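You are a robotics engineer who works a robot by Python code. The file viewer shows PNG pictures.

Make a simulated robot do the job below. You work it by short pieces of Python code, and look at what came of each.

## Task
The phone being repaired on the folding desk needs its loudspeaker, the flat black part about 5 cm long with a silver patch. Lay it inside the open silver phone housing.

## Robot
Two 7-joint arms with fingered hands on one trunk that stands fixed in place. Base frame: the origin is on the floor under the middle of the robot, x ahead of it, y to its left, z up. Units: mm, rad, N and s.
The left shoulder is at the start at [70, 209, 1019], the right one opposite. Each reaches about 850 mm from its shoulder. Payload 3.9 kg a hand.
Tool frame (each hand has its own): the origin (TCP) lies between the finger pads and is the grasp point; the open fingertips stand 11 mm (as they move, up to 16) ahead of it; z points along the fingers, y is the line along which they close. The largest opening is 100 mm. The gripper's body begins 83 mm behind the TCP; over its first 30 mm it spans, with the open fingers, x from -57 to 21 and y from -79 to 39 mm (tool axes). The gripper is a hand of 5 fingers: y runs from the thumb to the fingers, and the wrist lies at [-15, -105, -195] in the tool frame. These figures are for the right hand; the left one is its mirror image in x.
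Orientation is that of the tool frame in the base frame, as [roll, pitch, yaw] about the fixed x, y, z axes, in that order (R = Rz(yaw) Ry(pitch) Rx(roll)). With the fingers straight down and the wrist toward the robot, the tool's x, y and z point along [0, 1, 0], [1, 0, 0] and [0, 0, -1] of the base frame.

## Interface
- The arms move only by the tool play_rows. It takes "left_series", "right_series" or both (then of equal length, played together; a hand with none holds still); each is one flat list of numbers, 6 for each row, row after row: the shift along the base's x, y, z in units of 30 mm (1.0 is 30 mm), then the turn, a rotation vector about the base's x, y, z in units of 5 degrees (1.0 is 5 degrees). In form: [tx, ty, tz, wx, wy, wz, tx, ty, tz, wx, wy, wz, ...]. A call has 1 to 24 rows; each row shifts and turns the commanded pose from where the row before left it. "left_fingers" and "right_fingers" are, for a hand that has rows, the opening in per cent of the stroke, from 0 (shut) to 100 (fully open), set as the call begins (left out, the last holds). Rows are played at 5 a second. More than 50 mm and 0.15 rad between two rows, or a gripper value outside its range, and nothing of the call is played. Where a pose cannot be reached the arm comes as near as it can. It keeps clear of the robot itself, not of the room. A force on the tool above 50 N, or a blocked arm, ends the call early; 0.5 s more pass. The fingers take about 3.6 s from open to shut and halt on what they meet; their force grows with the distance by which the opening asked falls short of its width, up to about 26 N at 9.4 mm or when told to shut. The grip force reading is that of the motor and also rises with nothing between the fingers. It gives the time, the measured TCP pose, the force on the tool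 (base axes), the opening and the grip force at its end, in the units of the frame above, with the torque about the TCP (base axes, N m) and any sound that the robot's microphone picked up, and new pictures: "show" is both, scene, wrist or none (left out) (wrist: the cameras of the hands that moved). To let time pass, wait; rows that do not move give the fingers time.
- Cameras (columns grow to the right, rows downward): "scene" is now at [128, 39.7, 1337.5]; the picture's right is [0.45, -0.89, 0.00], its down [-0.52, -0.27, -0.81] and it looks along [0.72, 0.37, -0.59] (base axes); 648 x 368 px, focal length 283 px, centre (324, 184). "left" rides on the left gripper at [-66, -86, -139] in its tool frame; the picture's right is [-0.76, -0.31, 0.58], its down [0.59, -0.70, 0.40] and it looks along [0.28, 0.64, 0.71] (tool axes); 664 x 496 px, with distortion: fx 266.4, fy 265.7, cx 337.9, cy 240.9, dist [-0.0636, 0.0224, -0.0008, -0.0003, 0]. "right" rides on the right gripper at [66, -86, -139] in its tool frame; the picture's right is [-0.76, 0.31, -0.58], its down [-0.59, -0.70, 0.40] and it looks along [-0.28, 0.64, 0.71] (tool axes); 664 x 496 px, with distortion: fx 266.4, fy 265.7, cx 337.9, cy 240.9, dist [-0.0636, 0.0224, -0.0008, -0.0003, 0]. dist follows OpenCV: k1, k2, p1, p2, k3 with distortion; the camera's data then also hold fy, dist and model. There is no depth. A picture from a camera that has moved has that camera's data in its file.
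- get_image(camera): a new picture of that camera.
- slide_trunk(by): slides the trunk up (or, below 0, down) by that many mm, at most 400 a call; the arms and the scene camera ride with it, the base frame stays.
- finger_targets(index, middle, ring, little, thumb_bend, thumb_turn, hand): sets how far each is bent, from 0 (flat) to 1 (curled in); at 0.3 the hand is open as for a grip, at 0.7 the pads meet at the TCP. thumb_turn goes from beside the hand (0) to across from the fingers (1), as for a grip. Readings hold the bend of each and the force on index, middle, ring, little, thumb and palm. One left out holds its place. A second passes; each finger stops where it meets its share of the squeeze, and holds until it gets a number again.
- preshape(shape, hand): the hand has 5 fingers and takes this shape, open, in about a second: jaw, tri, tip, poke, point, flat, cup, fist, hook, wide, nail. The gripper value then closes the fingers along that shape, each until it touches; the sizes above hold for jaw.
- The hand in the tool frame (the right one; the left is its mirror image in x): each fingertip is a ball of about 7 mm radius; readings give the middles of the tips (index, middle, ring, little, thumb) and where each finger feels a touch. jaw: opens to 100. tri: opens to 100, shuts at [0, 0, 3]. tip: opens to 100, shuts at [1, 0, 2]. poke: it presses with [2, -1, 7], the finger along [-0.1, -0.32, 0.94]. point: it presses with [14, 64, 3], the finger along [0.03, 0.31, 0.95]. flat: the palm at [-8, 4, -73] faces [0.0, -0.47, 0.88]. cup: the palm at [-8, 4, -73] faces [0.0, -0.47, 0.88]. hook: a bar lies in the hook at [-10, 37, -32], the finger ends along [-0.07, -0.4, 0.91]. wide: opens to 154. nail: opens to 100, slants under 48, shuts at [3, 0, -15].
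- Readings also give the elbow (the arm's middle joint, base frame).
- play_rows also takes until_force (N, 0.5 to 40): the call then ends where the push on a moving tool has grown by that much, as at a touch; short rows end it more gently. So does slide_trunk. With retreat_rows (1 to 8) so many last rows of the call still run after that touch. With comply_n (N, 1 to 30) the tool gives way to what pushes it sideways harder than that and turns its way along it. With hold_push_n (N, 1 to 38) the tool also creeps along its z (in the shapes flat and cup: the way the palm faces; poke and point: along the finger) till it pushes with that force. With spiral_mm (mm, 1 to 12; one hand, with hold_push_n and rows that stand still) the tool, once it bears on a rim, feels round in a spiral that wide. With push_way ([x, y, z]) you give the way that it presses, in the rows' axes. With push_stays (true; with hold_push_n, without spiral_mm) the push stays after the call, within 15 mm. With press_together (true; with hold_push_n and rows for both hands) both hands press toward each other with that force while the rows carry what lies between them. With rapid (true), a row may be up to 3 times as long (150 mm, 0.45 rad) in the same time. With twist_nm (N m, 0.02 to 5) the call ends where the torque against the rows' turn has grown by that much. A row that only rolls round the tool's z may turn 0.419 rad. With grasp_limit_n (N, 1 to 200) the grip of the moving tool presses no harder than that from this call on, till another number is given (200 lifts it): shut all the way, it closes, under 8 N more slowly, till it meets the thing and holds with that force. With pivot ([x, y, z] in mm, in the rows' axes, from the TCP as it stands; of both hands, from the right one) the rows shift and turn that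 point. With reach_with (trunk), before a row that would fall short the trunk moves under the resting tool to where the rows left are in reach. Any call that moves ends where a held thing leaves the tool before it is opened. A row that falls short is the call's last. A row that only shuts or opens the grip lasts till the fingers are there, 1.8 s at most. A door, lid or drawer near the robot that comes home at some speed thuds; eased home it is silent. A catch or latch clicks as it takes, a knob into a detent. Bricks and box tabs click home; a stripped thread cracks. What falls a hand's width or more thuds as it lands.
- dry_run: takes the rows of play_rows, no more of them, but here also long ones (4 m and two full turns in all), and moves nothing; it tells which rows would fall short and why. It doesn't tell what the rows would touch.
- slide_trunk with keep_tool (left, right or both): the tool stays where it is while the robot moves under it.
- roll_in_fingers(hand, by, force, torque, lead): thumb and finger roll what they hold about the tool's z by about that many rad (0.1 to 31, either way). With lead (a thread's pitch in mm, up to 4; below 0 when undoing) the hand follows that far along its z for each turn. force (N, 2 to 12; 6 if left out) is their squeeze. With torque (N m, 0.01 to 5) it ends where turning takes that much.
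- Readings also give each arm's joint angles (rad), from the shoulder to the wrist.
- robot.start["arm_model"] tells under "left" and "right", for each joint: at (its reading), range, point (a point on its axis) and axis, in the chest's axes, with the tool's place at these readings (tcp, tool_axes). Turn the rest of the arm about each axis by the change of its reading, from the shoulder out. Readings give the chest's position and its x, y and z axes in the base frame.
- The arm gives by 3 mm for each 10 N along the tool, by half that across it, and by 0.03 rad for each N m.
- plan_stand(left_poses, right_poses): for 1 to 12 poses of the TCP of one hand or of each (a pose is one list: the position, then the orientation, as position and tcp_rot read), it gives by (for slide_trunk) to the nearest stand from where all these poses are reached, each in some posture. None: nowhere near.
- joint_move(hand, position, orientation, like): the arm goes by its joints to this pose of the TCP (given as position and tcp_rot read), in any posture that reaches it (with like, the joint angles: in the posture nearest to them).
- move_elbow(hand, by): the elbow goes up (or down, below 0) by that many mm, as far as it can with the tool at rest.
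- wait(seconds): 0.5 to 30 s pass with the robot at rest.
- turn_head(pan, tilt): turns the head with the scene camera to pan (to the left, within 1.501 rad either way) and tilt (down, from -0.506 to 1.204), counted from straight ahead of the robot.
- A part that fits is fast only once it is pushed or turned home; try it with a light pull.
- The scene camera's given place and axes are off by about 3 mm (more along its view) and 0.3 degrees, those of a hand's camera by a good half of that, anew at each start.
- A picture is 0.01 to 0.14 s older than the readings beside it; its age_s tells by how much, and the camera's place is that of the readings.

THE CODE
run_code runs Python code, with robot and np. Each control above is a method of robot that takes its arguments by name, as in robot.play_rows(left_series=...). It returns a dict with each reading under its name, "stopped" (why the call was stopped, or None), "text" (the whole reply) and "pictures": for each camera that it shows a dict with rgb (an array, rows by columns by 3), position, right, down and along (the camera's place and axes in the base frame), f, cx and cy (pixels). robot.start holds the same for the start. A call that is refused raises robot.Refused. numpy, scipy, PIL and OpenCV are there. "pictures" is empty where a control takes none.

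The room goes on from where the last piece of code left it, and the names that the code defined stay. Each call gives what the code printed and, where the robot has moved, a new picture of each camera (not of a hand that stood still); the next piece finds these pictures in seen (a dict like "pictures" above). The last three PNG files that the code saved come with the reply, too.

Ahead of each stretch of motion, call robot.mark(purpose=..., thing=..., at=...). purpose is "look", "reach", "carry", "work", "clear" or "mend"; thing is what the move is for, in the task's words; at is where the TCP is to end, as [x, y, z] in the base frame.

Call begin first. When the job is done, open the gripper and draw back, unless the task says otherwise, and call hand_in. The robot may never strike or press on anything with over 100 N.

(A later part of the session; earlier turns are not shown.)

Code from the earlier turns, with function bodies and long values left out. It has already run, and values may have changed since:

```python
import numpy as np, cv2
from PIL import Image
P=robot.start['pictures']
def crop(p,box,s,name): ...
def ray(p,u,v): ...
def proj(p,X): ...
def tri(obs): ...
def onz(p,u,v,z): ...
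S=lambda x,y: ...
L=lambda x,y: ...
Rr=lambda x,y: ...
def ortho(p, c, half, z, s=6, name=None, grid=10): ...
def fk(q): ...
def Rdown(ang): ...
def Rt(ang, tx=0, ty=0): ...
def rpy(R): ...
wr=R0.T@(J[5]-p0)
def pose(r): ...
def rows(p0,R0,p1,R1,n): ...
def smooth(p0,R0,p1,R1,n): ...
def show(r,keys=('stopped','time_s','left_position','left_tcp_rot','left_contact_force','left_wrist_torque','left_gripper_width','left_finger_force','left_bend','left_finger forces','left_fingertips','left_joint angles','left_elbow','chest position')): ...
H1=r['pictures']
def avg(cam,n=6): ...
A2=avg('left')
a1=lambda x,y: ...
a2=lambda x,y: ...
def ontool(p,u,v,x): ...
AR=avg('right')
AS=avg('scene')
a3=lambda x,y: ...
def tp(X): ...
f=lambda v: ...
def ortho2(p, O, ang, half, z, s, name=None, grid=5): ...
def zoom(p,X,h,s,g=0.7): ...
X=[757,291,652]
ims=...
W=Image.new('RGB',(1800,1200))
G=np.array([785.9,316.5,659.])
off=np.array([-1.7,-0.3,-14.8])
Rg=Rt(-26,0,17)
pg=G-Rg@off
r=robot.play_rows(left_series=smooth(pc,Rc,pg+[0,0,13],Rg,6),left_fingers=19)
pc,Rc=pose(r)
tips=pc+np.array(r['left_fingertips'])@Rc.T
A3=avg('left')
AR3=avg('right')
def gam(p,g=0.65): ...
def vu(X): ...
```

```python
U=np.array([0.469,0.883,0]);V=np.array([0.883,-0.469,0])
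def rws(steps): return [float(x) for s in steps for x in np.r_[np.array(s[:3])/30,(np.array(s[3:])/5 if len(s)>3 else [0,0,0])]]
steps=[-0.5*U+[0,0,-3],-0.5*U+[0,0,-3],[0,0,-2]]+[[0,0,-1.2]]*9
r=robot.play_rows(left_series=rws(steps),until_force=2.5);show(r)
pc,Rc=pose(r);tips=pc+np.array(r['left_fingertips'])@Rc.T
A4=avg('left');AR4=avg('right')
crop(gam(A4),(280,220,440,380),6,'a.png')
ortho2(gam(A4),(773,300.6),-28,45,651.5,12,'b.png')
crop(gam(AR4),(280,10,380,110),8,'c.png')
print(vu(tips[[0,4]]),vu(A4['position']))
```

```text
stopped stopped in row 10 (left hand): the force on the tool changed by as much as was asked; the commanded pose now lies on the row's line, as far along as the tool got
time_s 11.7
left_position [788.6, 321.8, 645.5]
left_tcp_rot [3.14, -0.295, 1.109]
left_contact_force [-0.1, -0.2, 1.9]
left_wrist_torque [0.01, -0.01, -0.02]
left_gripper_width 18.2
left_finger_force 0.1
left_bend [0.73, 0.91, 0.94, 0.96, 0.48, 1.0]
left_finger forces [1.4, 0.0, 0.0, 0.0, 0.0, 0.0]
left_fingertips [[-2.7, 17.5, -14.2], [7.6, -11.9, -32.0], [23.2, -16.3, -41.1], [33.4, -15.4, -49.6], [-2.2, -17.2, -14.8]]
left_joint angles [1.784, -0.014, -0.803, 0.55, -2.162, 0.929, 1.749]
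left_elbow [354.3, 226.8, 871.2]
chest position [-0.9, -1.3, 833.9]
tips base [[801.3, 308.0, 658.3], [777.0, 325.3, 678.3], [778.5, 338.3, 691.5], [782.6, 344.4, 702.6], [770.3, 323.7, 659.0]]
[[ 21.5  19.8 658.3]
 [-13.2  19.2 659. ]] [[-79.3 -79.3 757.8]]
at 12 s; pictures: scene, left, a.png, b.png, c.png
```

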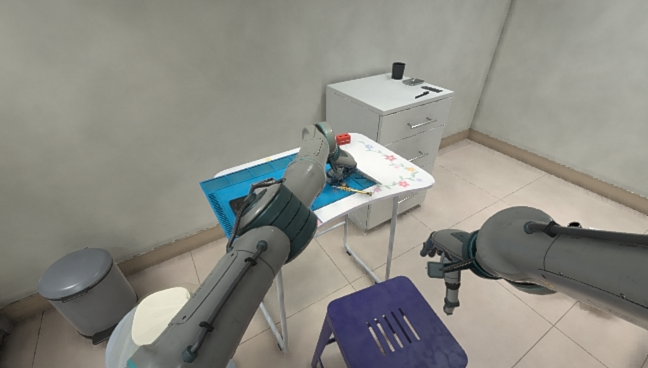

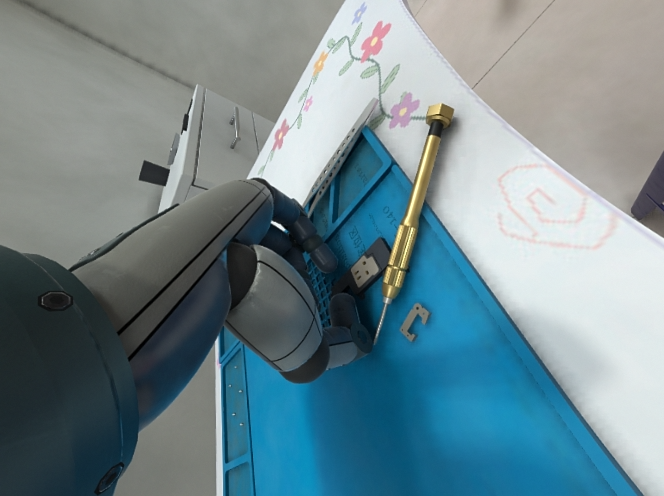

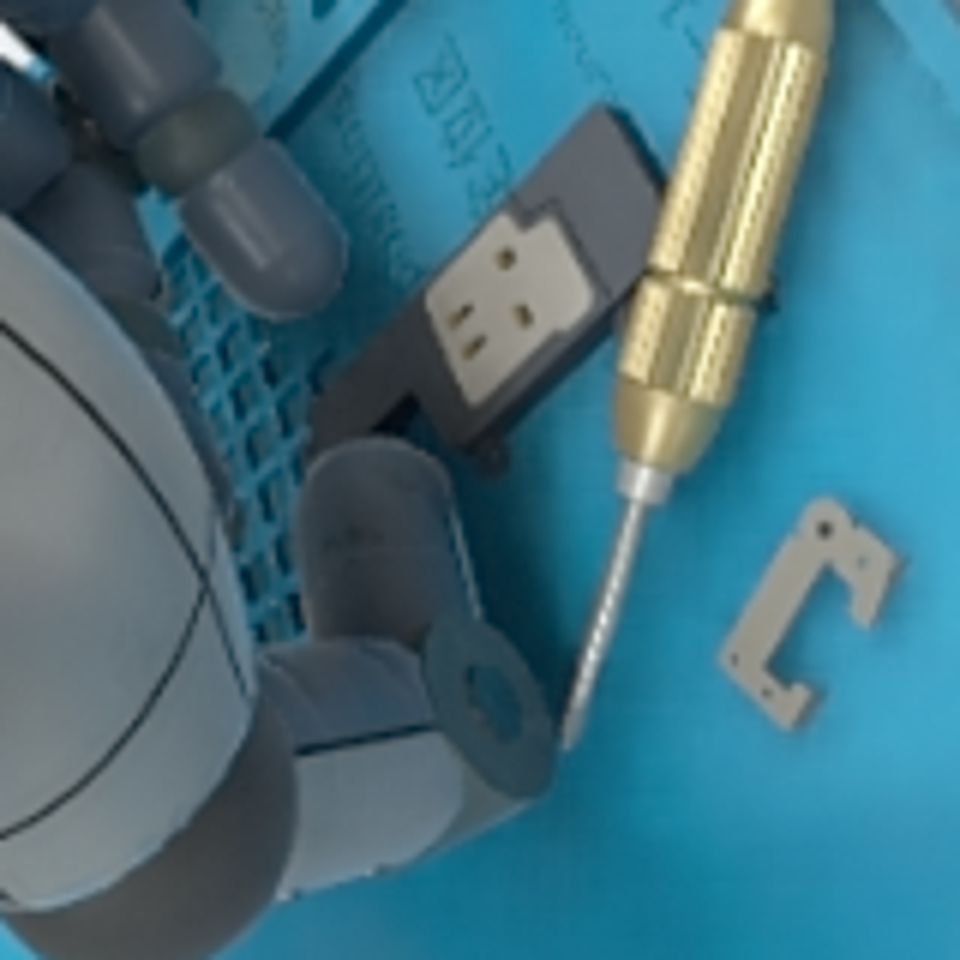

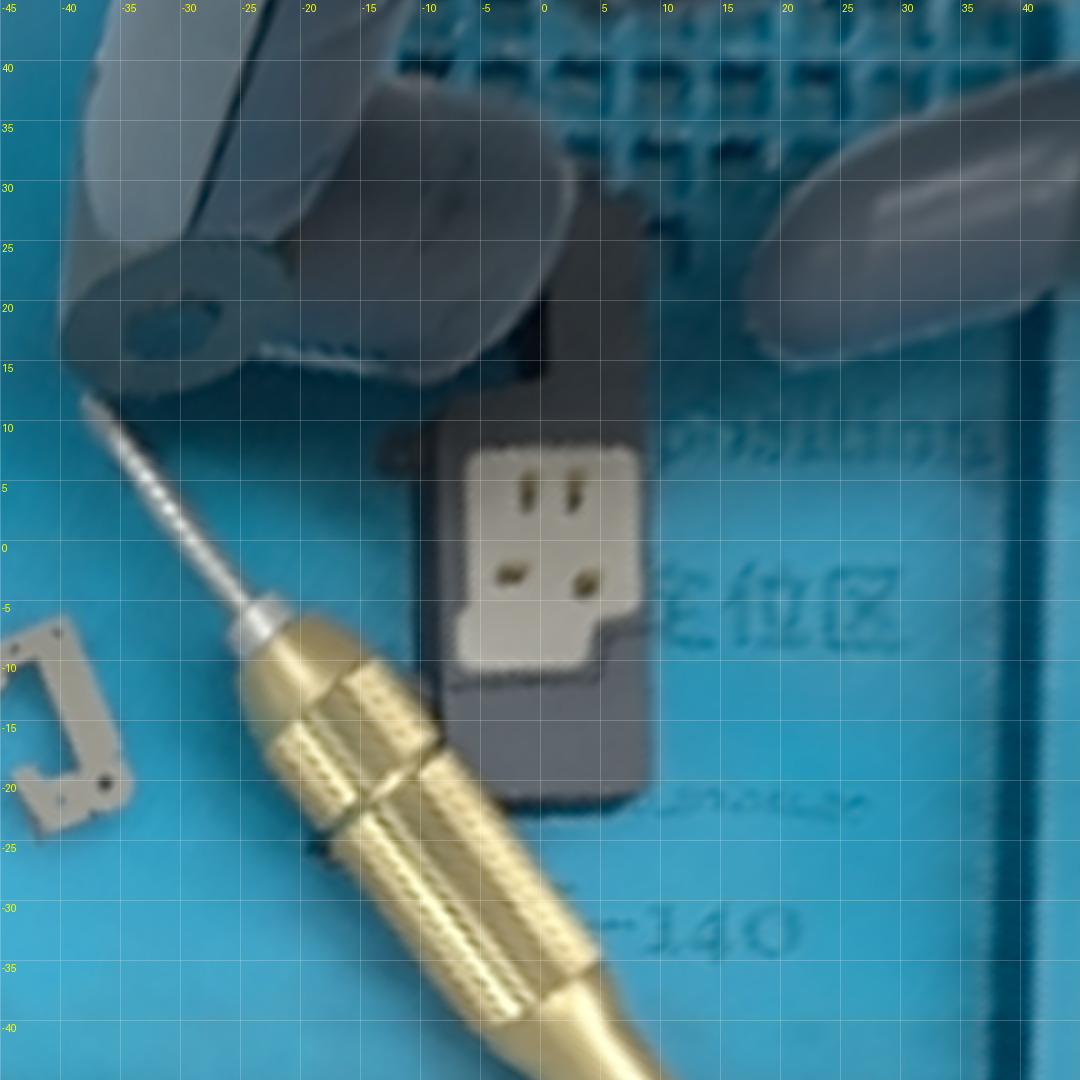

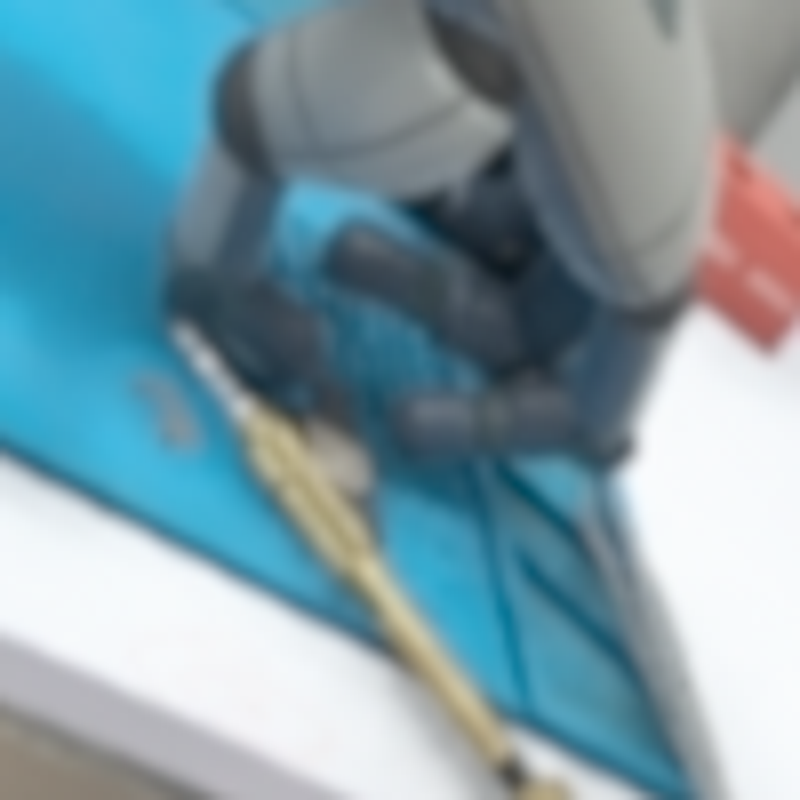

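```python
print([l for l in r['text'].split('\n') if 'touch' in l])
r=robot.play_rows(left_series=[0.]*6*10,left_fingers=0,grasp_limit_n=5,hold_push_n=3,push_way=[0,0,-1]);show(r)
print([l for l in r['text'].split('\n') if 'touch' in l or 'sound' in l or 'push' in l])
def look():
    global pc,Rc,tips,A,ARx
    pc,Rc=pose(r);tips=pc+np.array(r['left_fingertips'])@Rc.T
    A=avg('left');ARx=avg('right')
    crop(gam(A),(280,220,440,380),6,'a.png')
    ortho2(gam(A),(773,300.6),-28,45,651.5,12,'b.png')
    crop(gam(ARx),(280,10,380,110),8,'c.png')
    print(vu(tips[[0,4]]),vu(A['position']))
look();A5=A
```

```text
['left_touch: [[-5.9, 16.2, -6.5], -, -, -, -]']
stopped None
time_s 14.4
left_position [788.3, 321.7, 644.9]
left_tcp_rot [3.138, -0.295, 1.11]
left_contact_force [1.2, 1.3, 4.4]
left_wrist_torque [-0.03, 0.03, 0.02]
left_gripper_width 0.1
left_finger_force 5.1
left_bend [0.78, 1.0, 1.0, 1.0, 0.47, 1.0]
left_finger forces [5.6, 0.0, 0.0, 0.0, 4.5, 0.0]
left_fingertips [[-4.7, 6.1, -16.2], [8.9, -14.6, -46.0], [22.7, -18.9, -53.0], [32.0, -16.1, -61.6], [-3.4, -10.1, -15.0]]
left_joint angles [1.782, -0.014, -0.803, 0.553, -2.159, 0.927, 1.747]
left_elbow [354.3, 226.8, 871.2]
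chest position [-1.0, -1.3, 833.9]
tips base [[789.6, 310.8, 659.1], [772.9, 323.9, 691.5], [774.0, 335.9, 702.1], [779.3, 340.4, 713.1], [775.8, 319.4, 658.2]]
['left_touch: [[-4.1, 2.9, -10.8], -, -, -, [-0.7, -5.1, -8.5]]']
[[  9.9  16.8 659.1]
 [ -6.3  17.9 658.2]] [[-79.8 -79.7 757.7]]
at 14 s; pictures: scene, left, a.png, b.png, c.png
```

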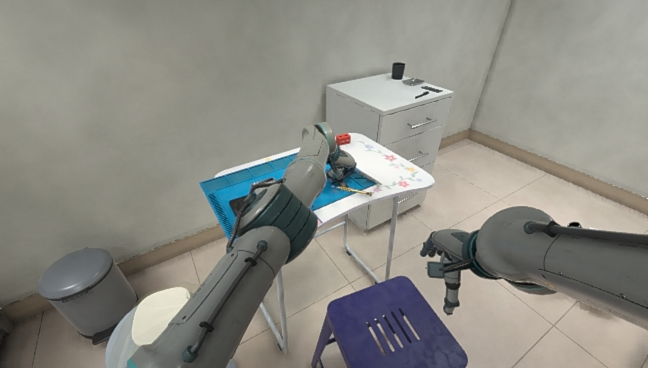

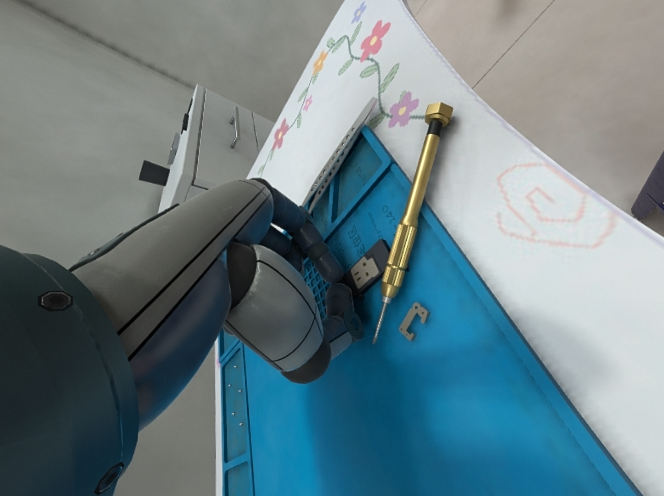

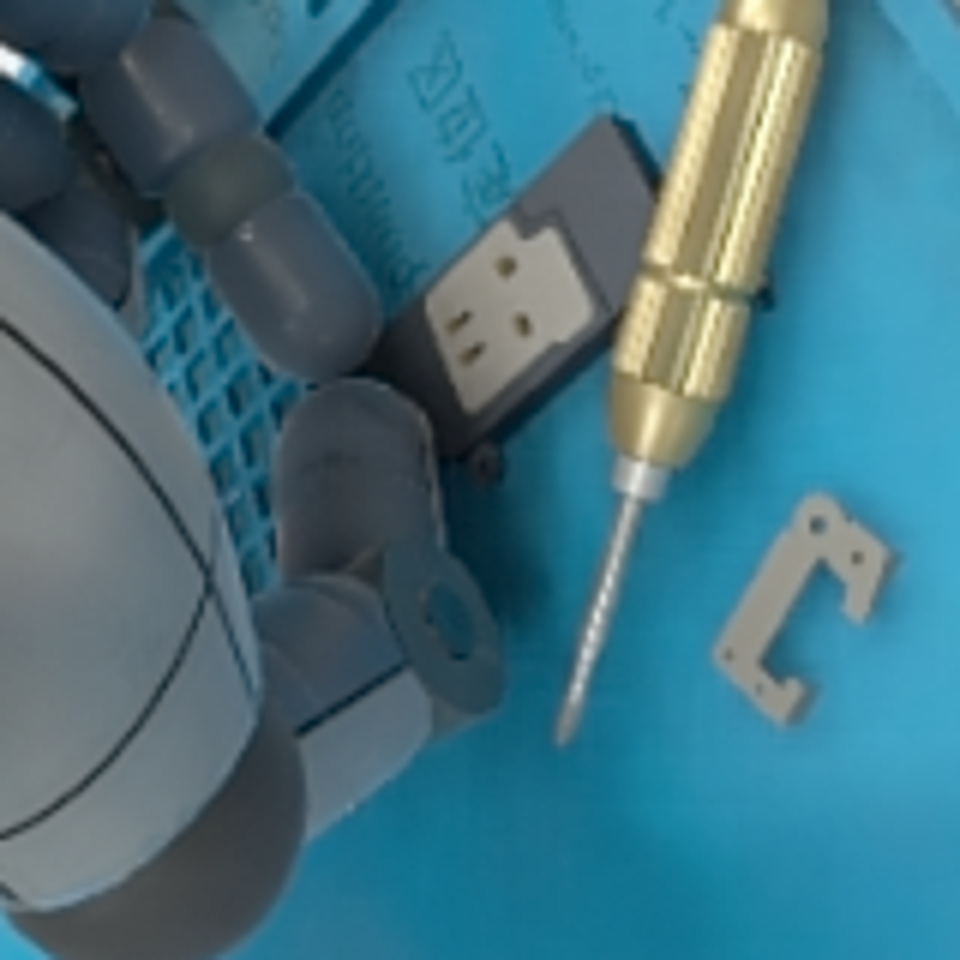

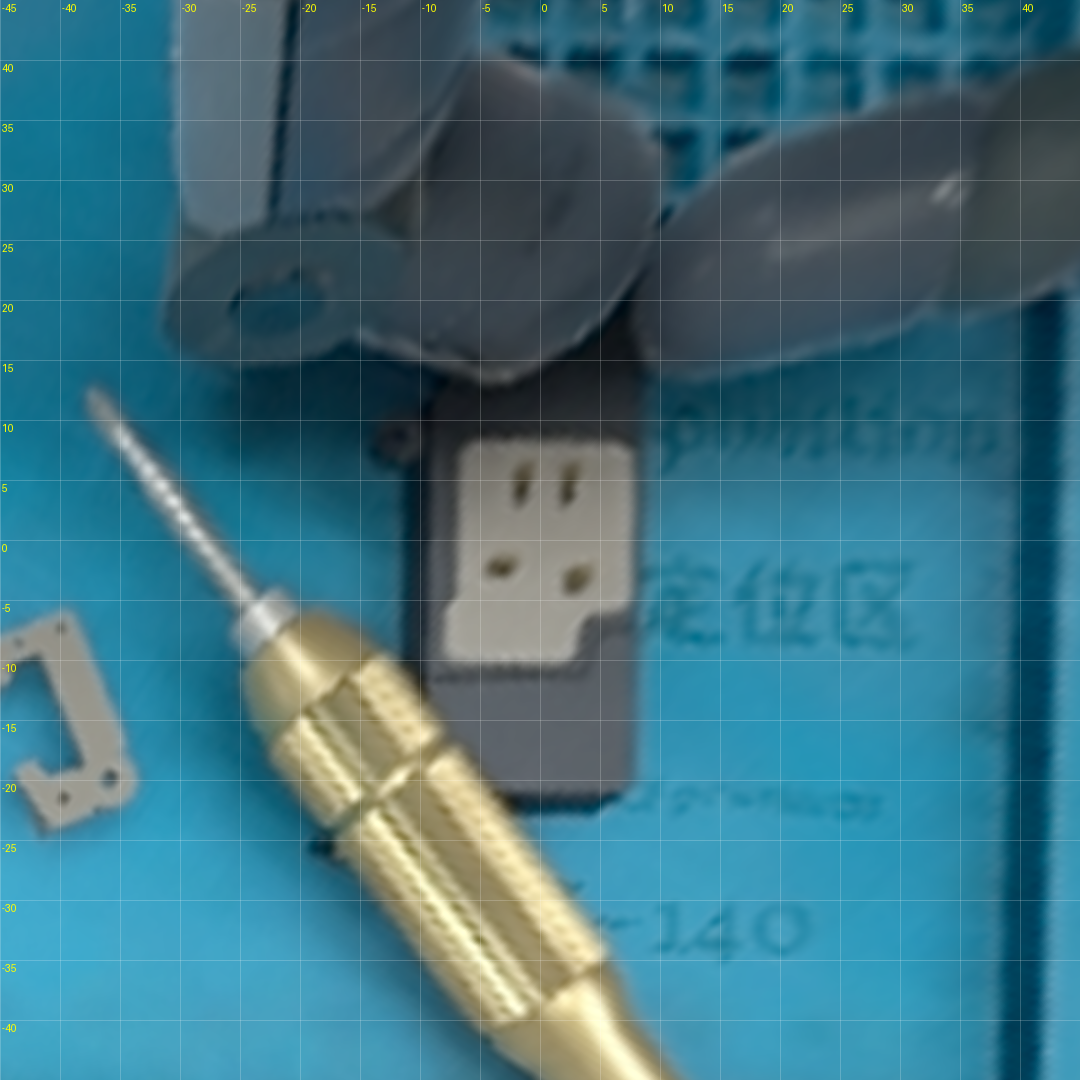

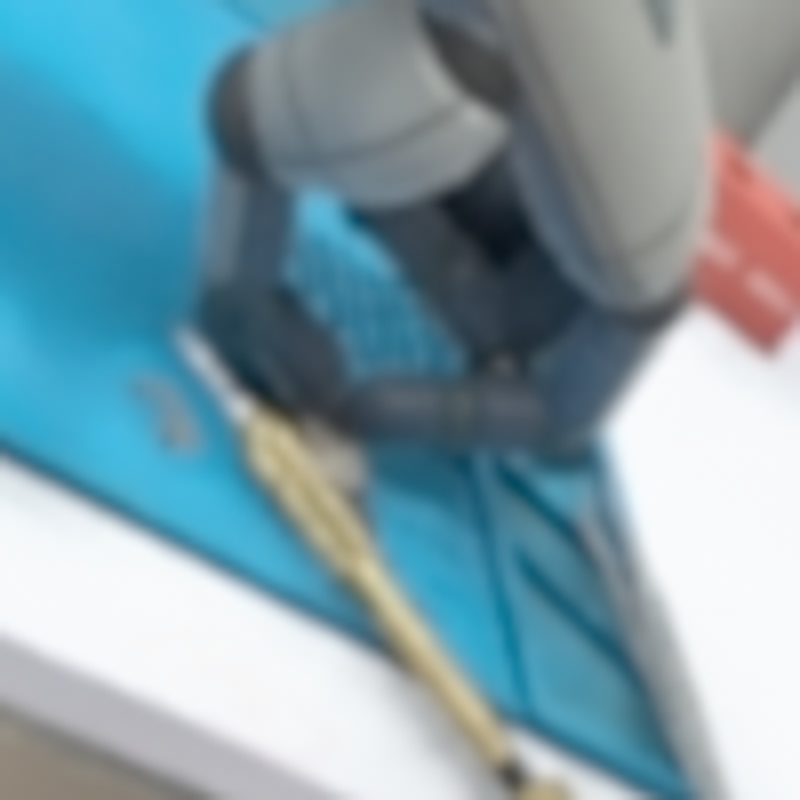

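```python
robot.mark(purpose='carry',thing='loudspeaker',at=[655,483,648])
steps=[[0,0,1.5],[1.5,0.3,1,0,0,1.5],[1.5,0.3,1.5,0,0,1.5],[0.5,0,4,0,0,1],[0,0,7]]
r=robot.play_rows(left_series=rws(steps));show(r)
print([l for l in r['text'].split('\n') if 'touch' in l or 'sound' in l or 'push' in l])
look();A6=A
```

```text
stopped None
time_s 15.9
left_position [792.4, 321.8, 657.7]
left_tcp_rot [-3.139, -0.294, 1.178]
left_contact_force [-0.7, 0.6, 0.2]
left_wrist_torque [0.01, 0.0, -0.02]
left_gripper_width 0.1
left_finger_force 4.9
left_bend [0.8, 1.0, 1.0, 1.0, 0.48, 1.0]
left_finger forces [0.0, 0.0, 0.0, 0.0, 0.0, 0.1]
left_fingertips [[-4.5, 2.8, -18.1], [8.9, -14.6, -46.0], [22.7, -18.9, -53.0], [32.0, -16.1, -61.6], [-3.1, -7.9, -16.1]]
left_joint angles [1.775, -0.024, -0.869, 0.51, -2.192, 0.942, 1.883]
left_elbow [353.3, 227.3, 872.2]
chest position [-0.7, -1.2, 833.9]
tips base [[791.4, 311.9, 673.7], [777.2, 322.9, 704.3], [777.5, 334.9, 715.1], [782.6, 339.7, 726.0], [782.2, 317.8, 672.2]]
[]
[[1.090e+01 1.860e+01 6.737e+02]
 [1.000e-01 1.950e+01 6.722e+02]] [[-69.8 -82.5 771.6]]
at 16 s; pictures: scene, left, a.png, b.png, c.png
```

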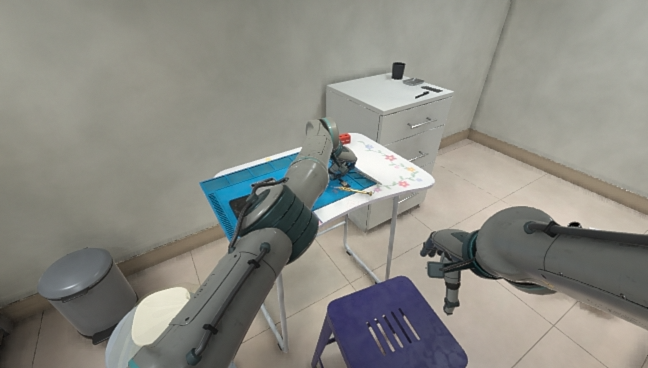

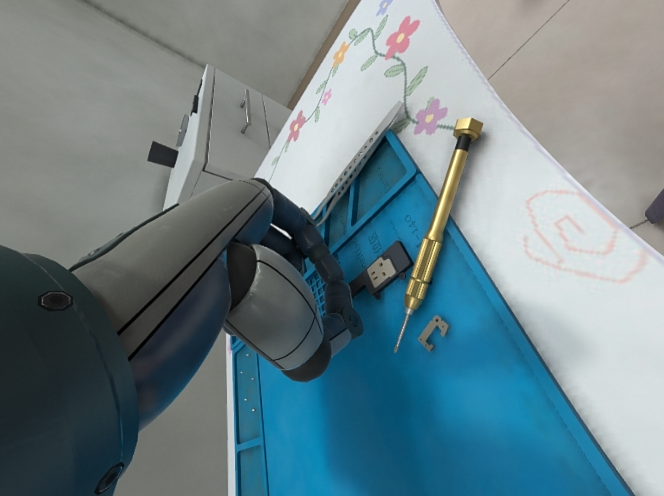

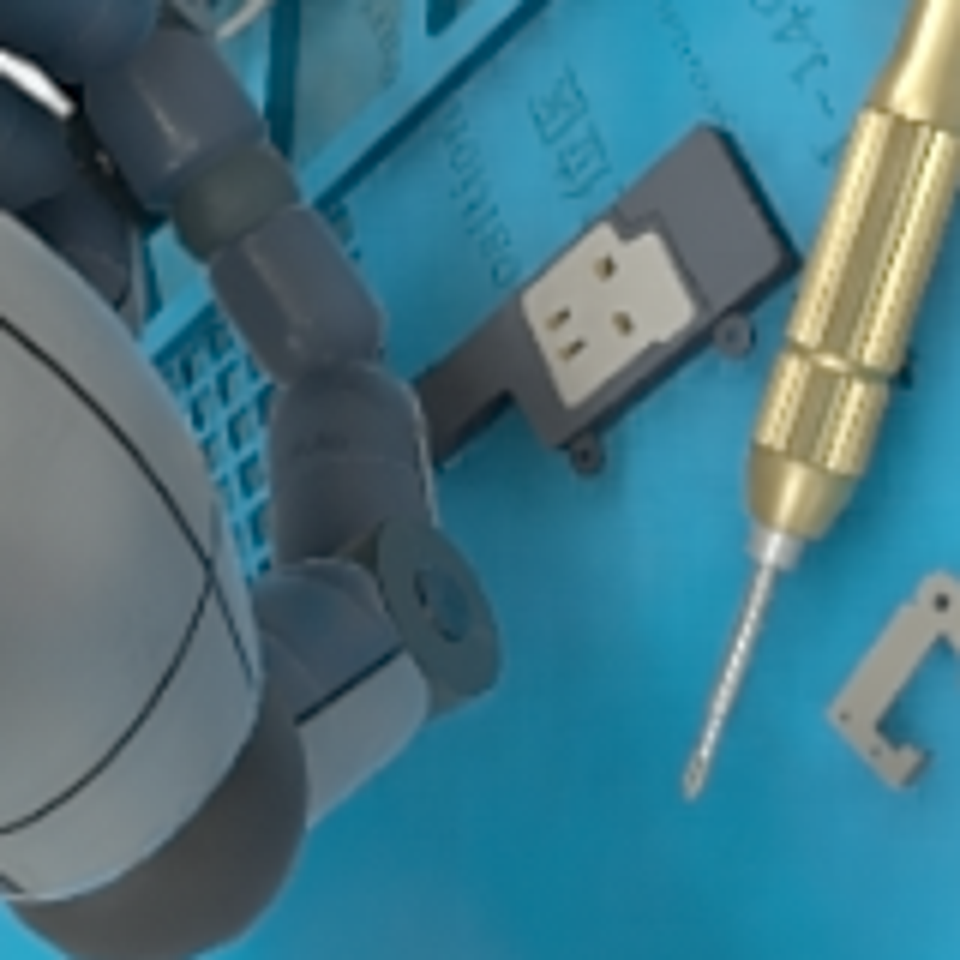

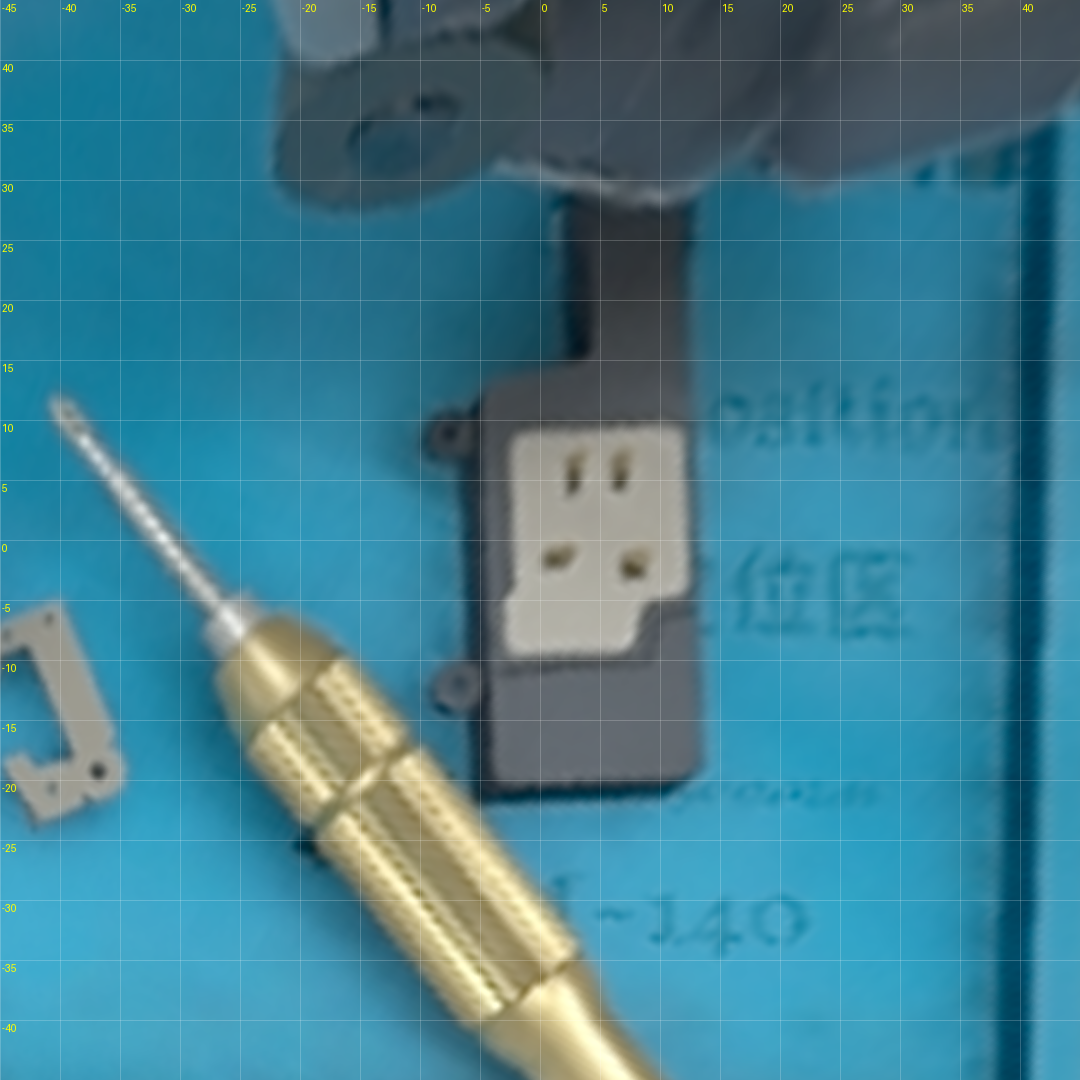

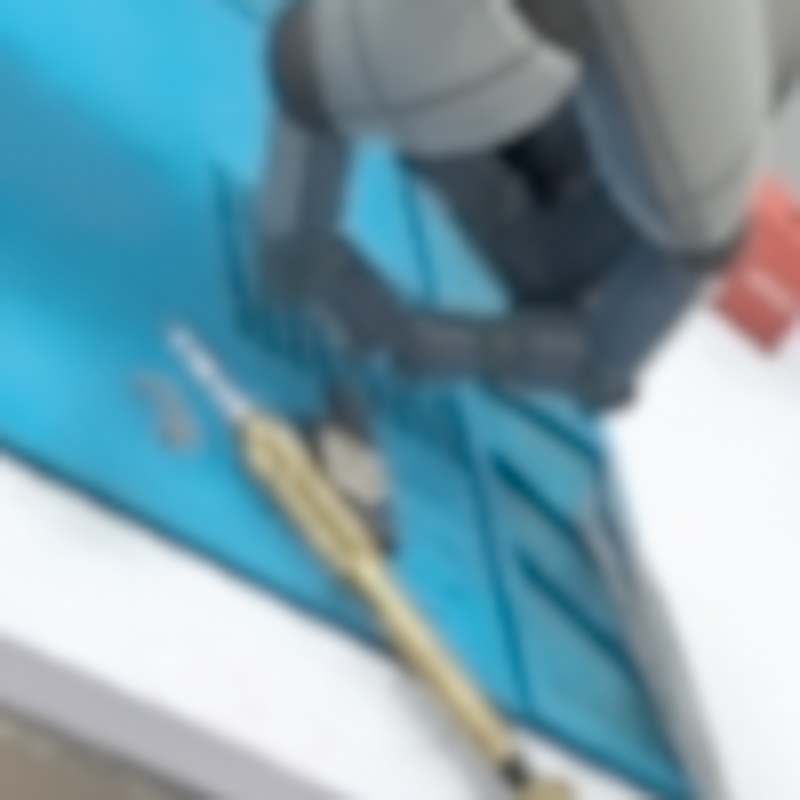

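```python
robot.mark(purpose='mend',thing='loudspeaker',at=[793.8,320.5,645])
d=1.8*V-0.5*U
steps=[d/4*(i<4)+[0,0,-z] for i,z in enumerate([1,1.5,2,2.5,2.5,2])]
r=robot.play_rows(left_series=rws(steps),left_fingers=14);show(r)
def tch(): print([l for l in r['text'].split('\n') if 'touch' in l or 'sound' in l or 'push' in l])
tch()
look()
```

```text
stopped None
time_s 17.4
left_position [792.3, 321.3, 646.0]
left_tcp_rot [-3.139, -0.294, 1.178]
left_contact_force [-0.1, 0.0, -1.0]
left_wrist_torque [-0.03, 0.01, 0.0]
left_gripper_width 13.6
left_finger_force 0.1
left_bend [0.74, 0.91, 0.93, 0.96, 0.48, 1.0]
left_finger forces [0.0, 0.0, 0.0, 0.1, 0.0, 0.0]
left_fingertips [[-3.3, 13.5, -13.7], [7.9, -12.1, -32.0], [23.4, -17.1, -41.2], [33.5, -15.7, -49.1], [-3.3, -15.3, -14.6]]
left_joint angles [1.756, -0.021, -0.866, 0.504, -2.182, 0.925, 1.885]
left_elbow [354.1, 225.0, 867.3]
chest position [-0.7, -1.2, 833.9]
tips base [[802.1, 309.5, 658.1], [780.5, 324.3, 678.9], [780.6, 337.5, 692.3], [784.7, 343.7, 702.7], [775.4, 320.3, 659.1]]
[]
[[ 21.5  21.5 658.1]
 [ -7.2  18.5 659.1]] [[-67.5 -83.3 761.7]]
at 17 s; pictures: scene, left, a.png, b.png, c.png
```

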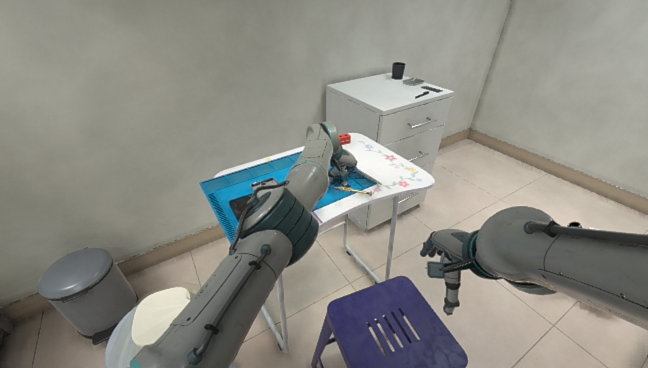

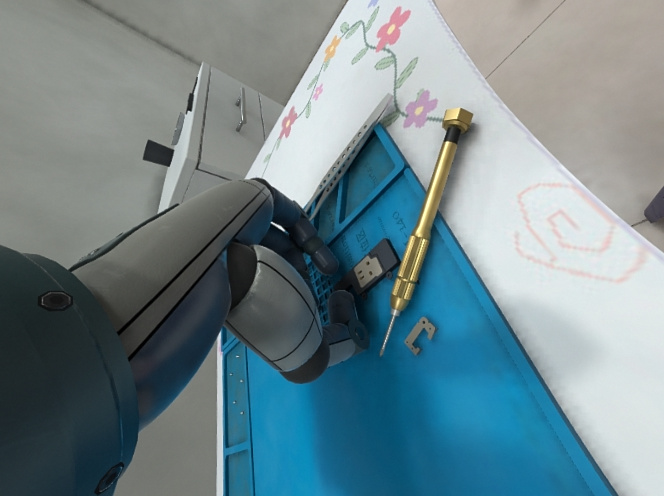

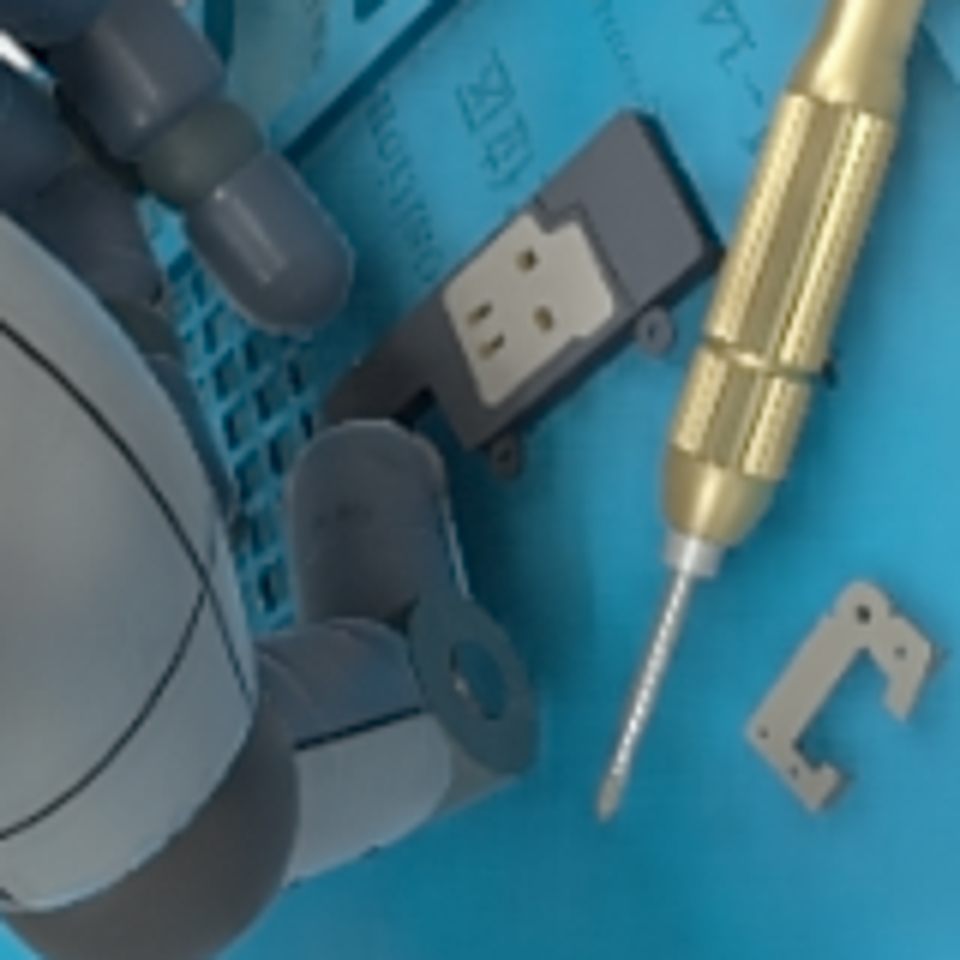

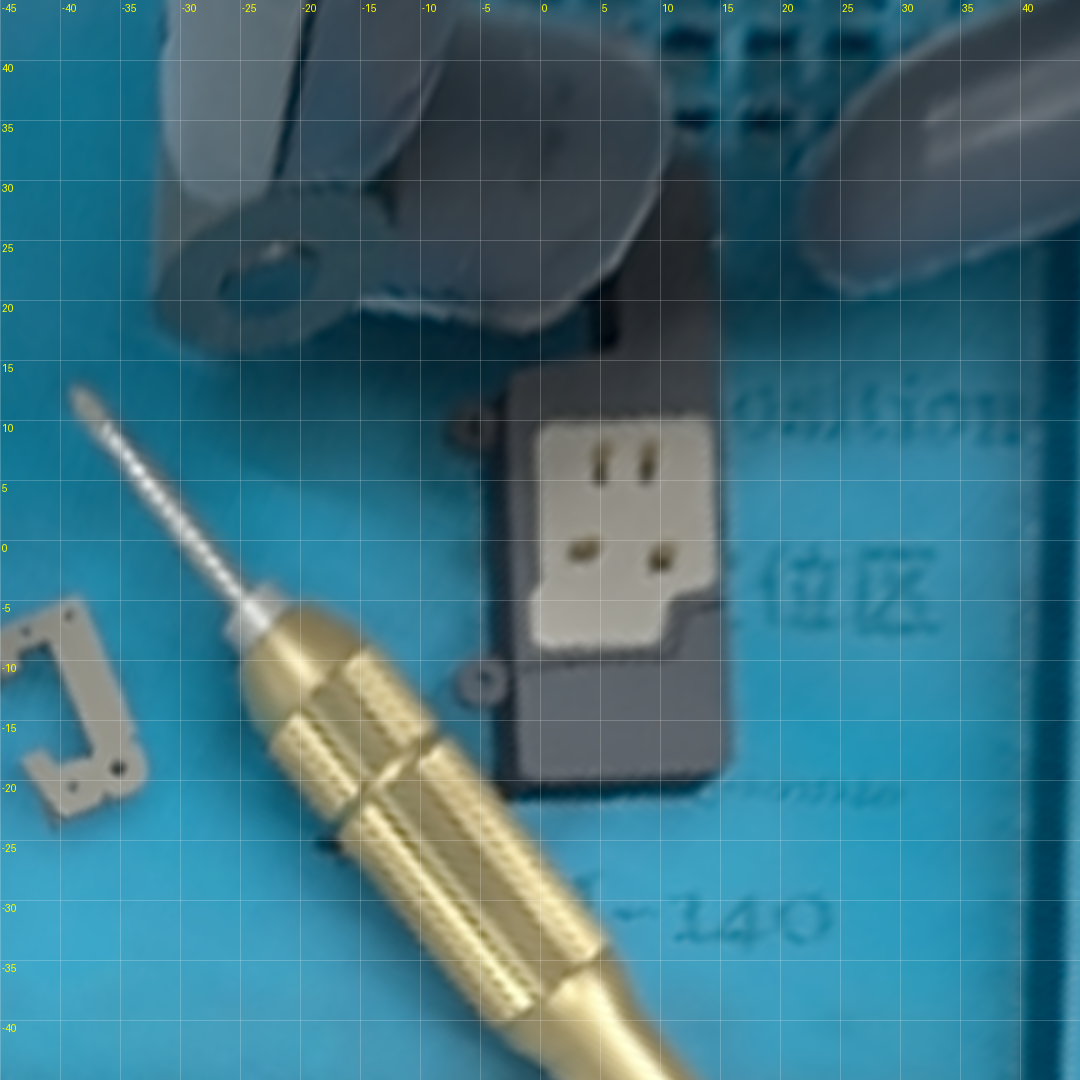

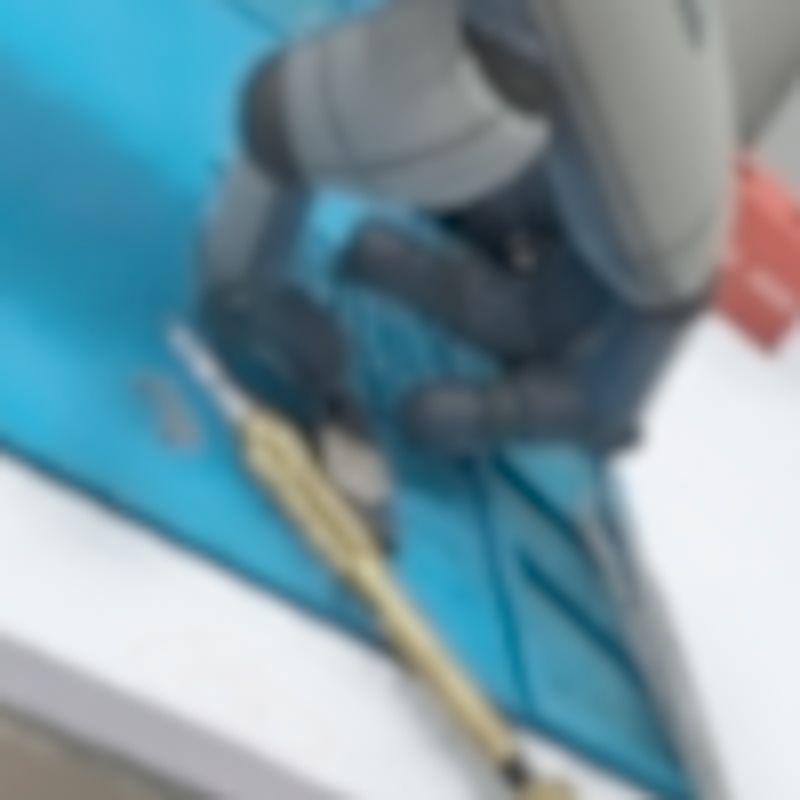

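```python
CM=np.array([-66,-86,-139.])
def relcam(p):
    q=dict(p);q['position']=pc+Rc@CM;return q
def look(O=(773,300.6),ang=-28,z=653.):
    global pc,Rc,tips,A,ARx
    pc,Rc=pose(r);tips=pc+np.array(r['left_fingertips'])@Rc.T
    A=avg('left');ARx=avg('right')
    print('cam in tool',(Rc.T@(A['position']-pc)).round(1))
    A=relcam(A)
    crop(gam(A),(280,220,440,380),6,'a.png')
    ortho2(gam(A),O,ang,45,z,12,'b.png')
    u,v=proj(ARx,tips[[0,4]].mean(0))[0];u=int(u);v=max(int(v),50)
    crop(gam(ARx),(u-50,v-50,u+50,v+50),8,'c.png')
r=robot.play_rows(left_series=[0.]*6*8,left_fingers=0,grasp_limit_n=5,hold_push_n=3,push_way=[0,0,-1]);show(r);tch()
look();print(vu(tips[[0,4]]))
```

```text
stopped None
time_s 19.6
left_position [792.6, 321.0, 646.7]
left_tcp_rot [-3.14, -0.294, 1.179]
left_contact_force [-0.5, 0.8, 3.3]
left_wrist_torque [0.0, -0.02, 0.01]
left_gripper_width 0.0
left_finger_force 5.0
left_bend [0.79, 0.99, 1.0, 1.0, 0.47, 1.0]
left_finger forces [5.4, 0.0, 0.0, 0.0, 5.3, 0.0]
left_fingertips [[-5.3, 5.7, -17.3], [8.2, -15.6, -44.8], [22.8, -18.3, -52.3], [32.5, -17.8, -60.4], [-2.0, -9.7, -15.5]]
left_joint angles [1.751, -0.019, -0.867, 0.492, -2.182, 0.925, 1.892]
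left_elbow [357.8, 224.3, 866.9]
chest position [-1.1, -1.4, 833.9]
tips base [[794.0, 309.5, 661.7], [776.3, 322.2, 692.0], [778.3, 334.1, 703.4], [781.4, 340.3, 714.0], [781.2, 318.8, 661.0]]
['left_touch: [[-7.3, 3.3, -8.6], -, -, -, [-4.8, -5.3, -7.2]]']
cam in tool [ -66.   -85.1 -138.2]
[[ 14.4  17.7 661.7]
 [ -1.3  19.9 661. ]]
at 20 s; pictures: scene, left, a.png, b.png, c.png
```

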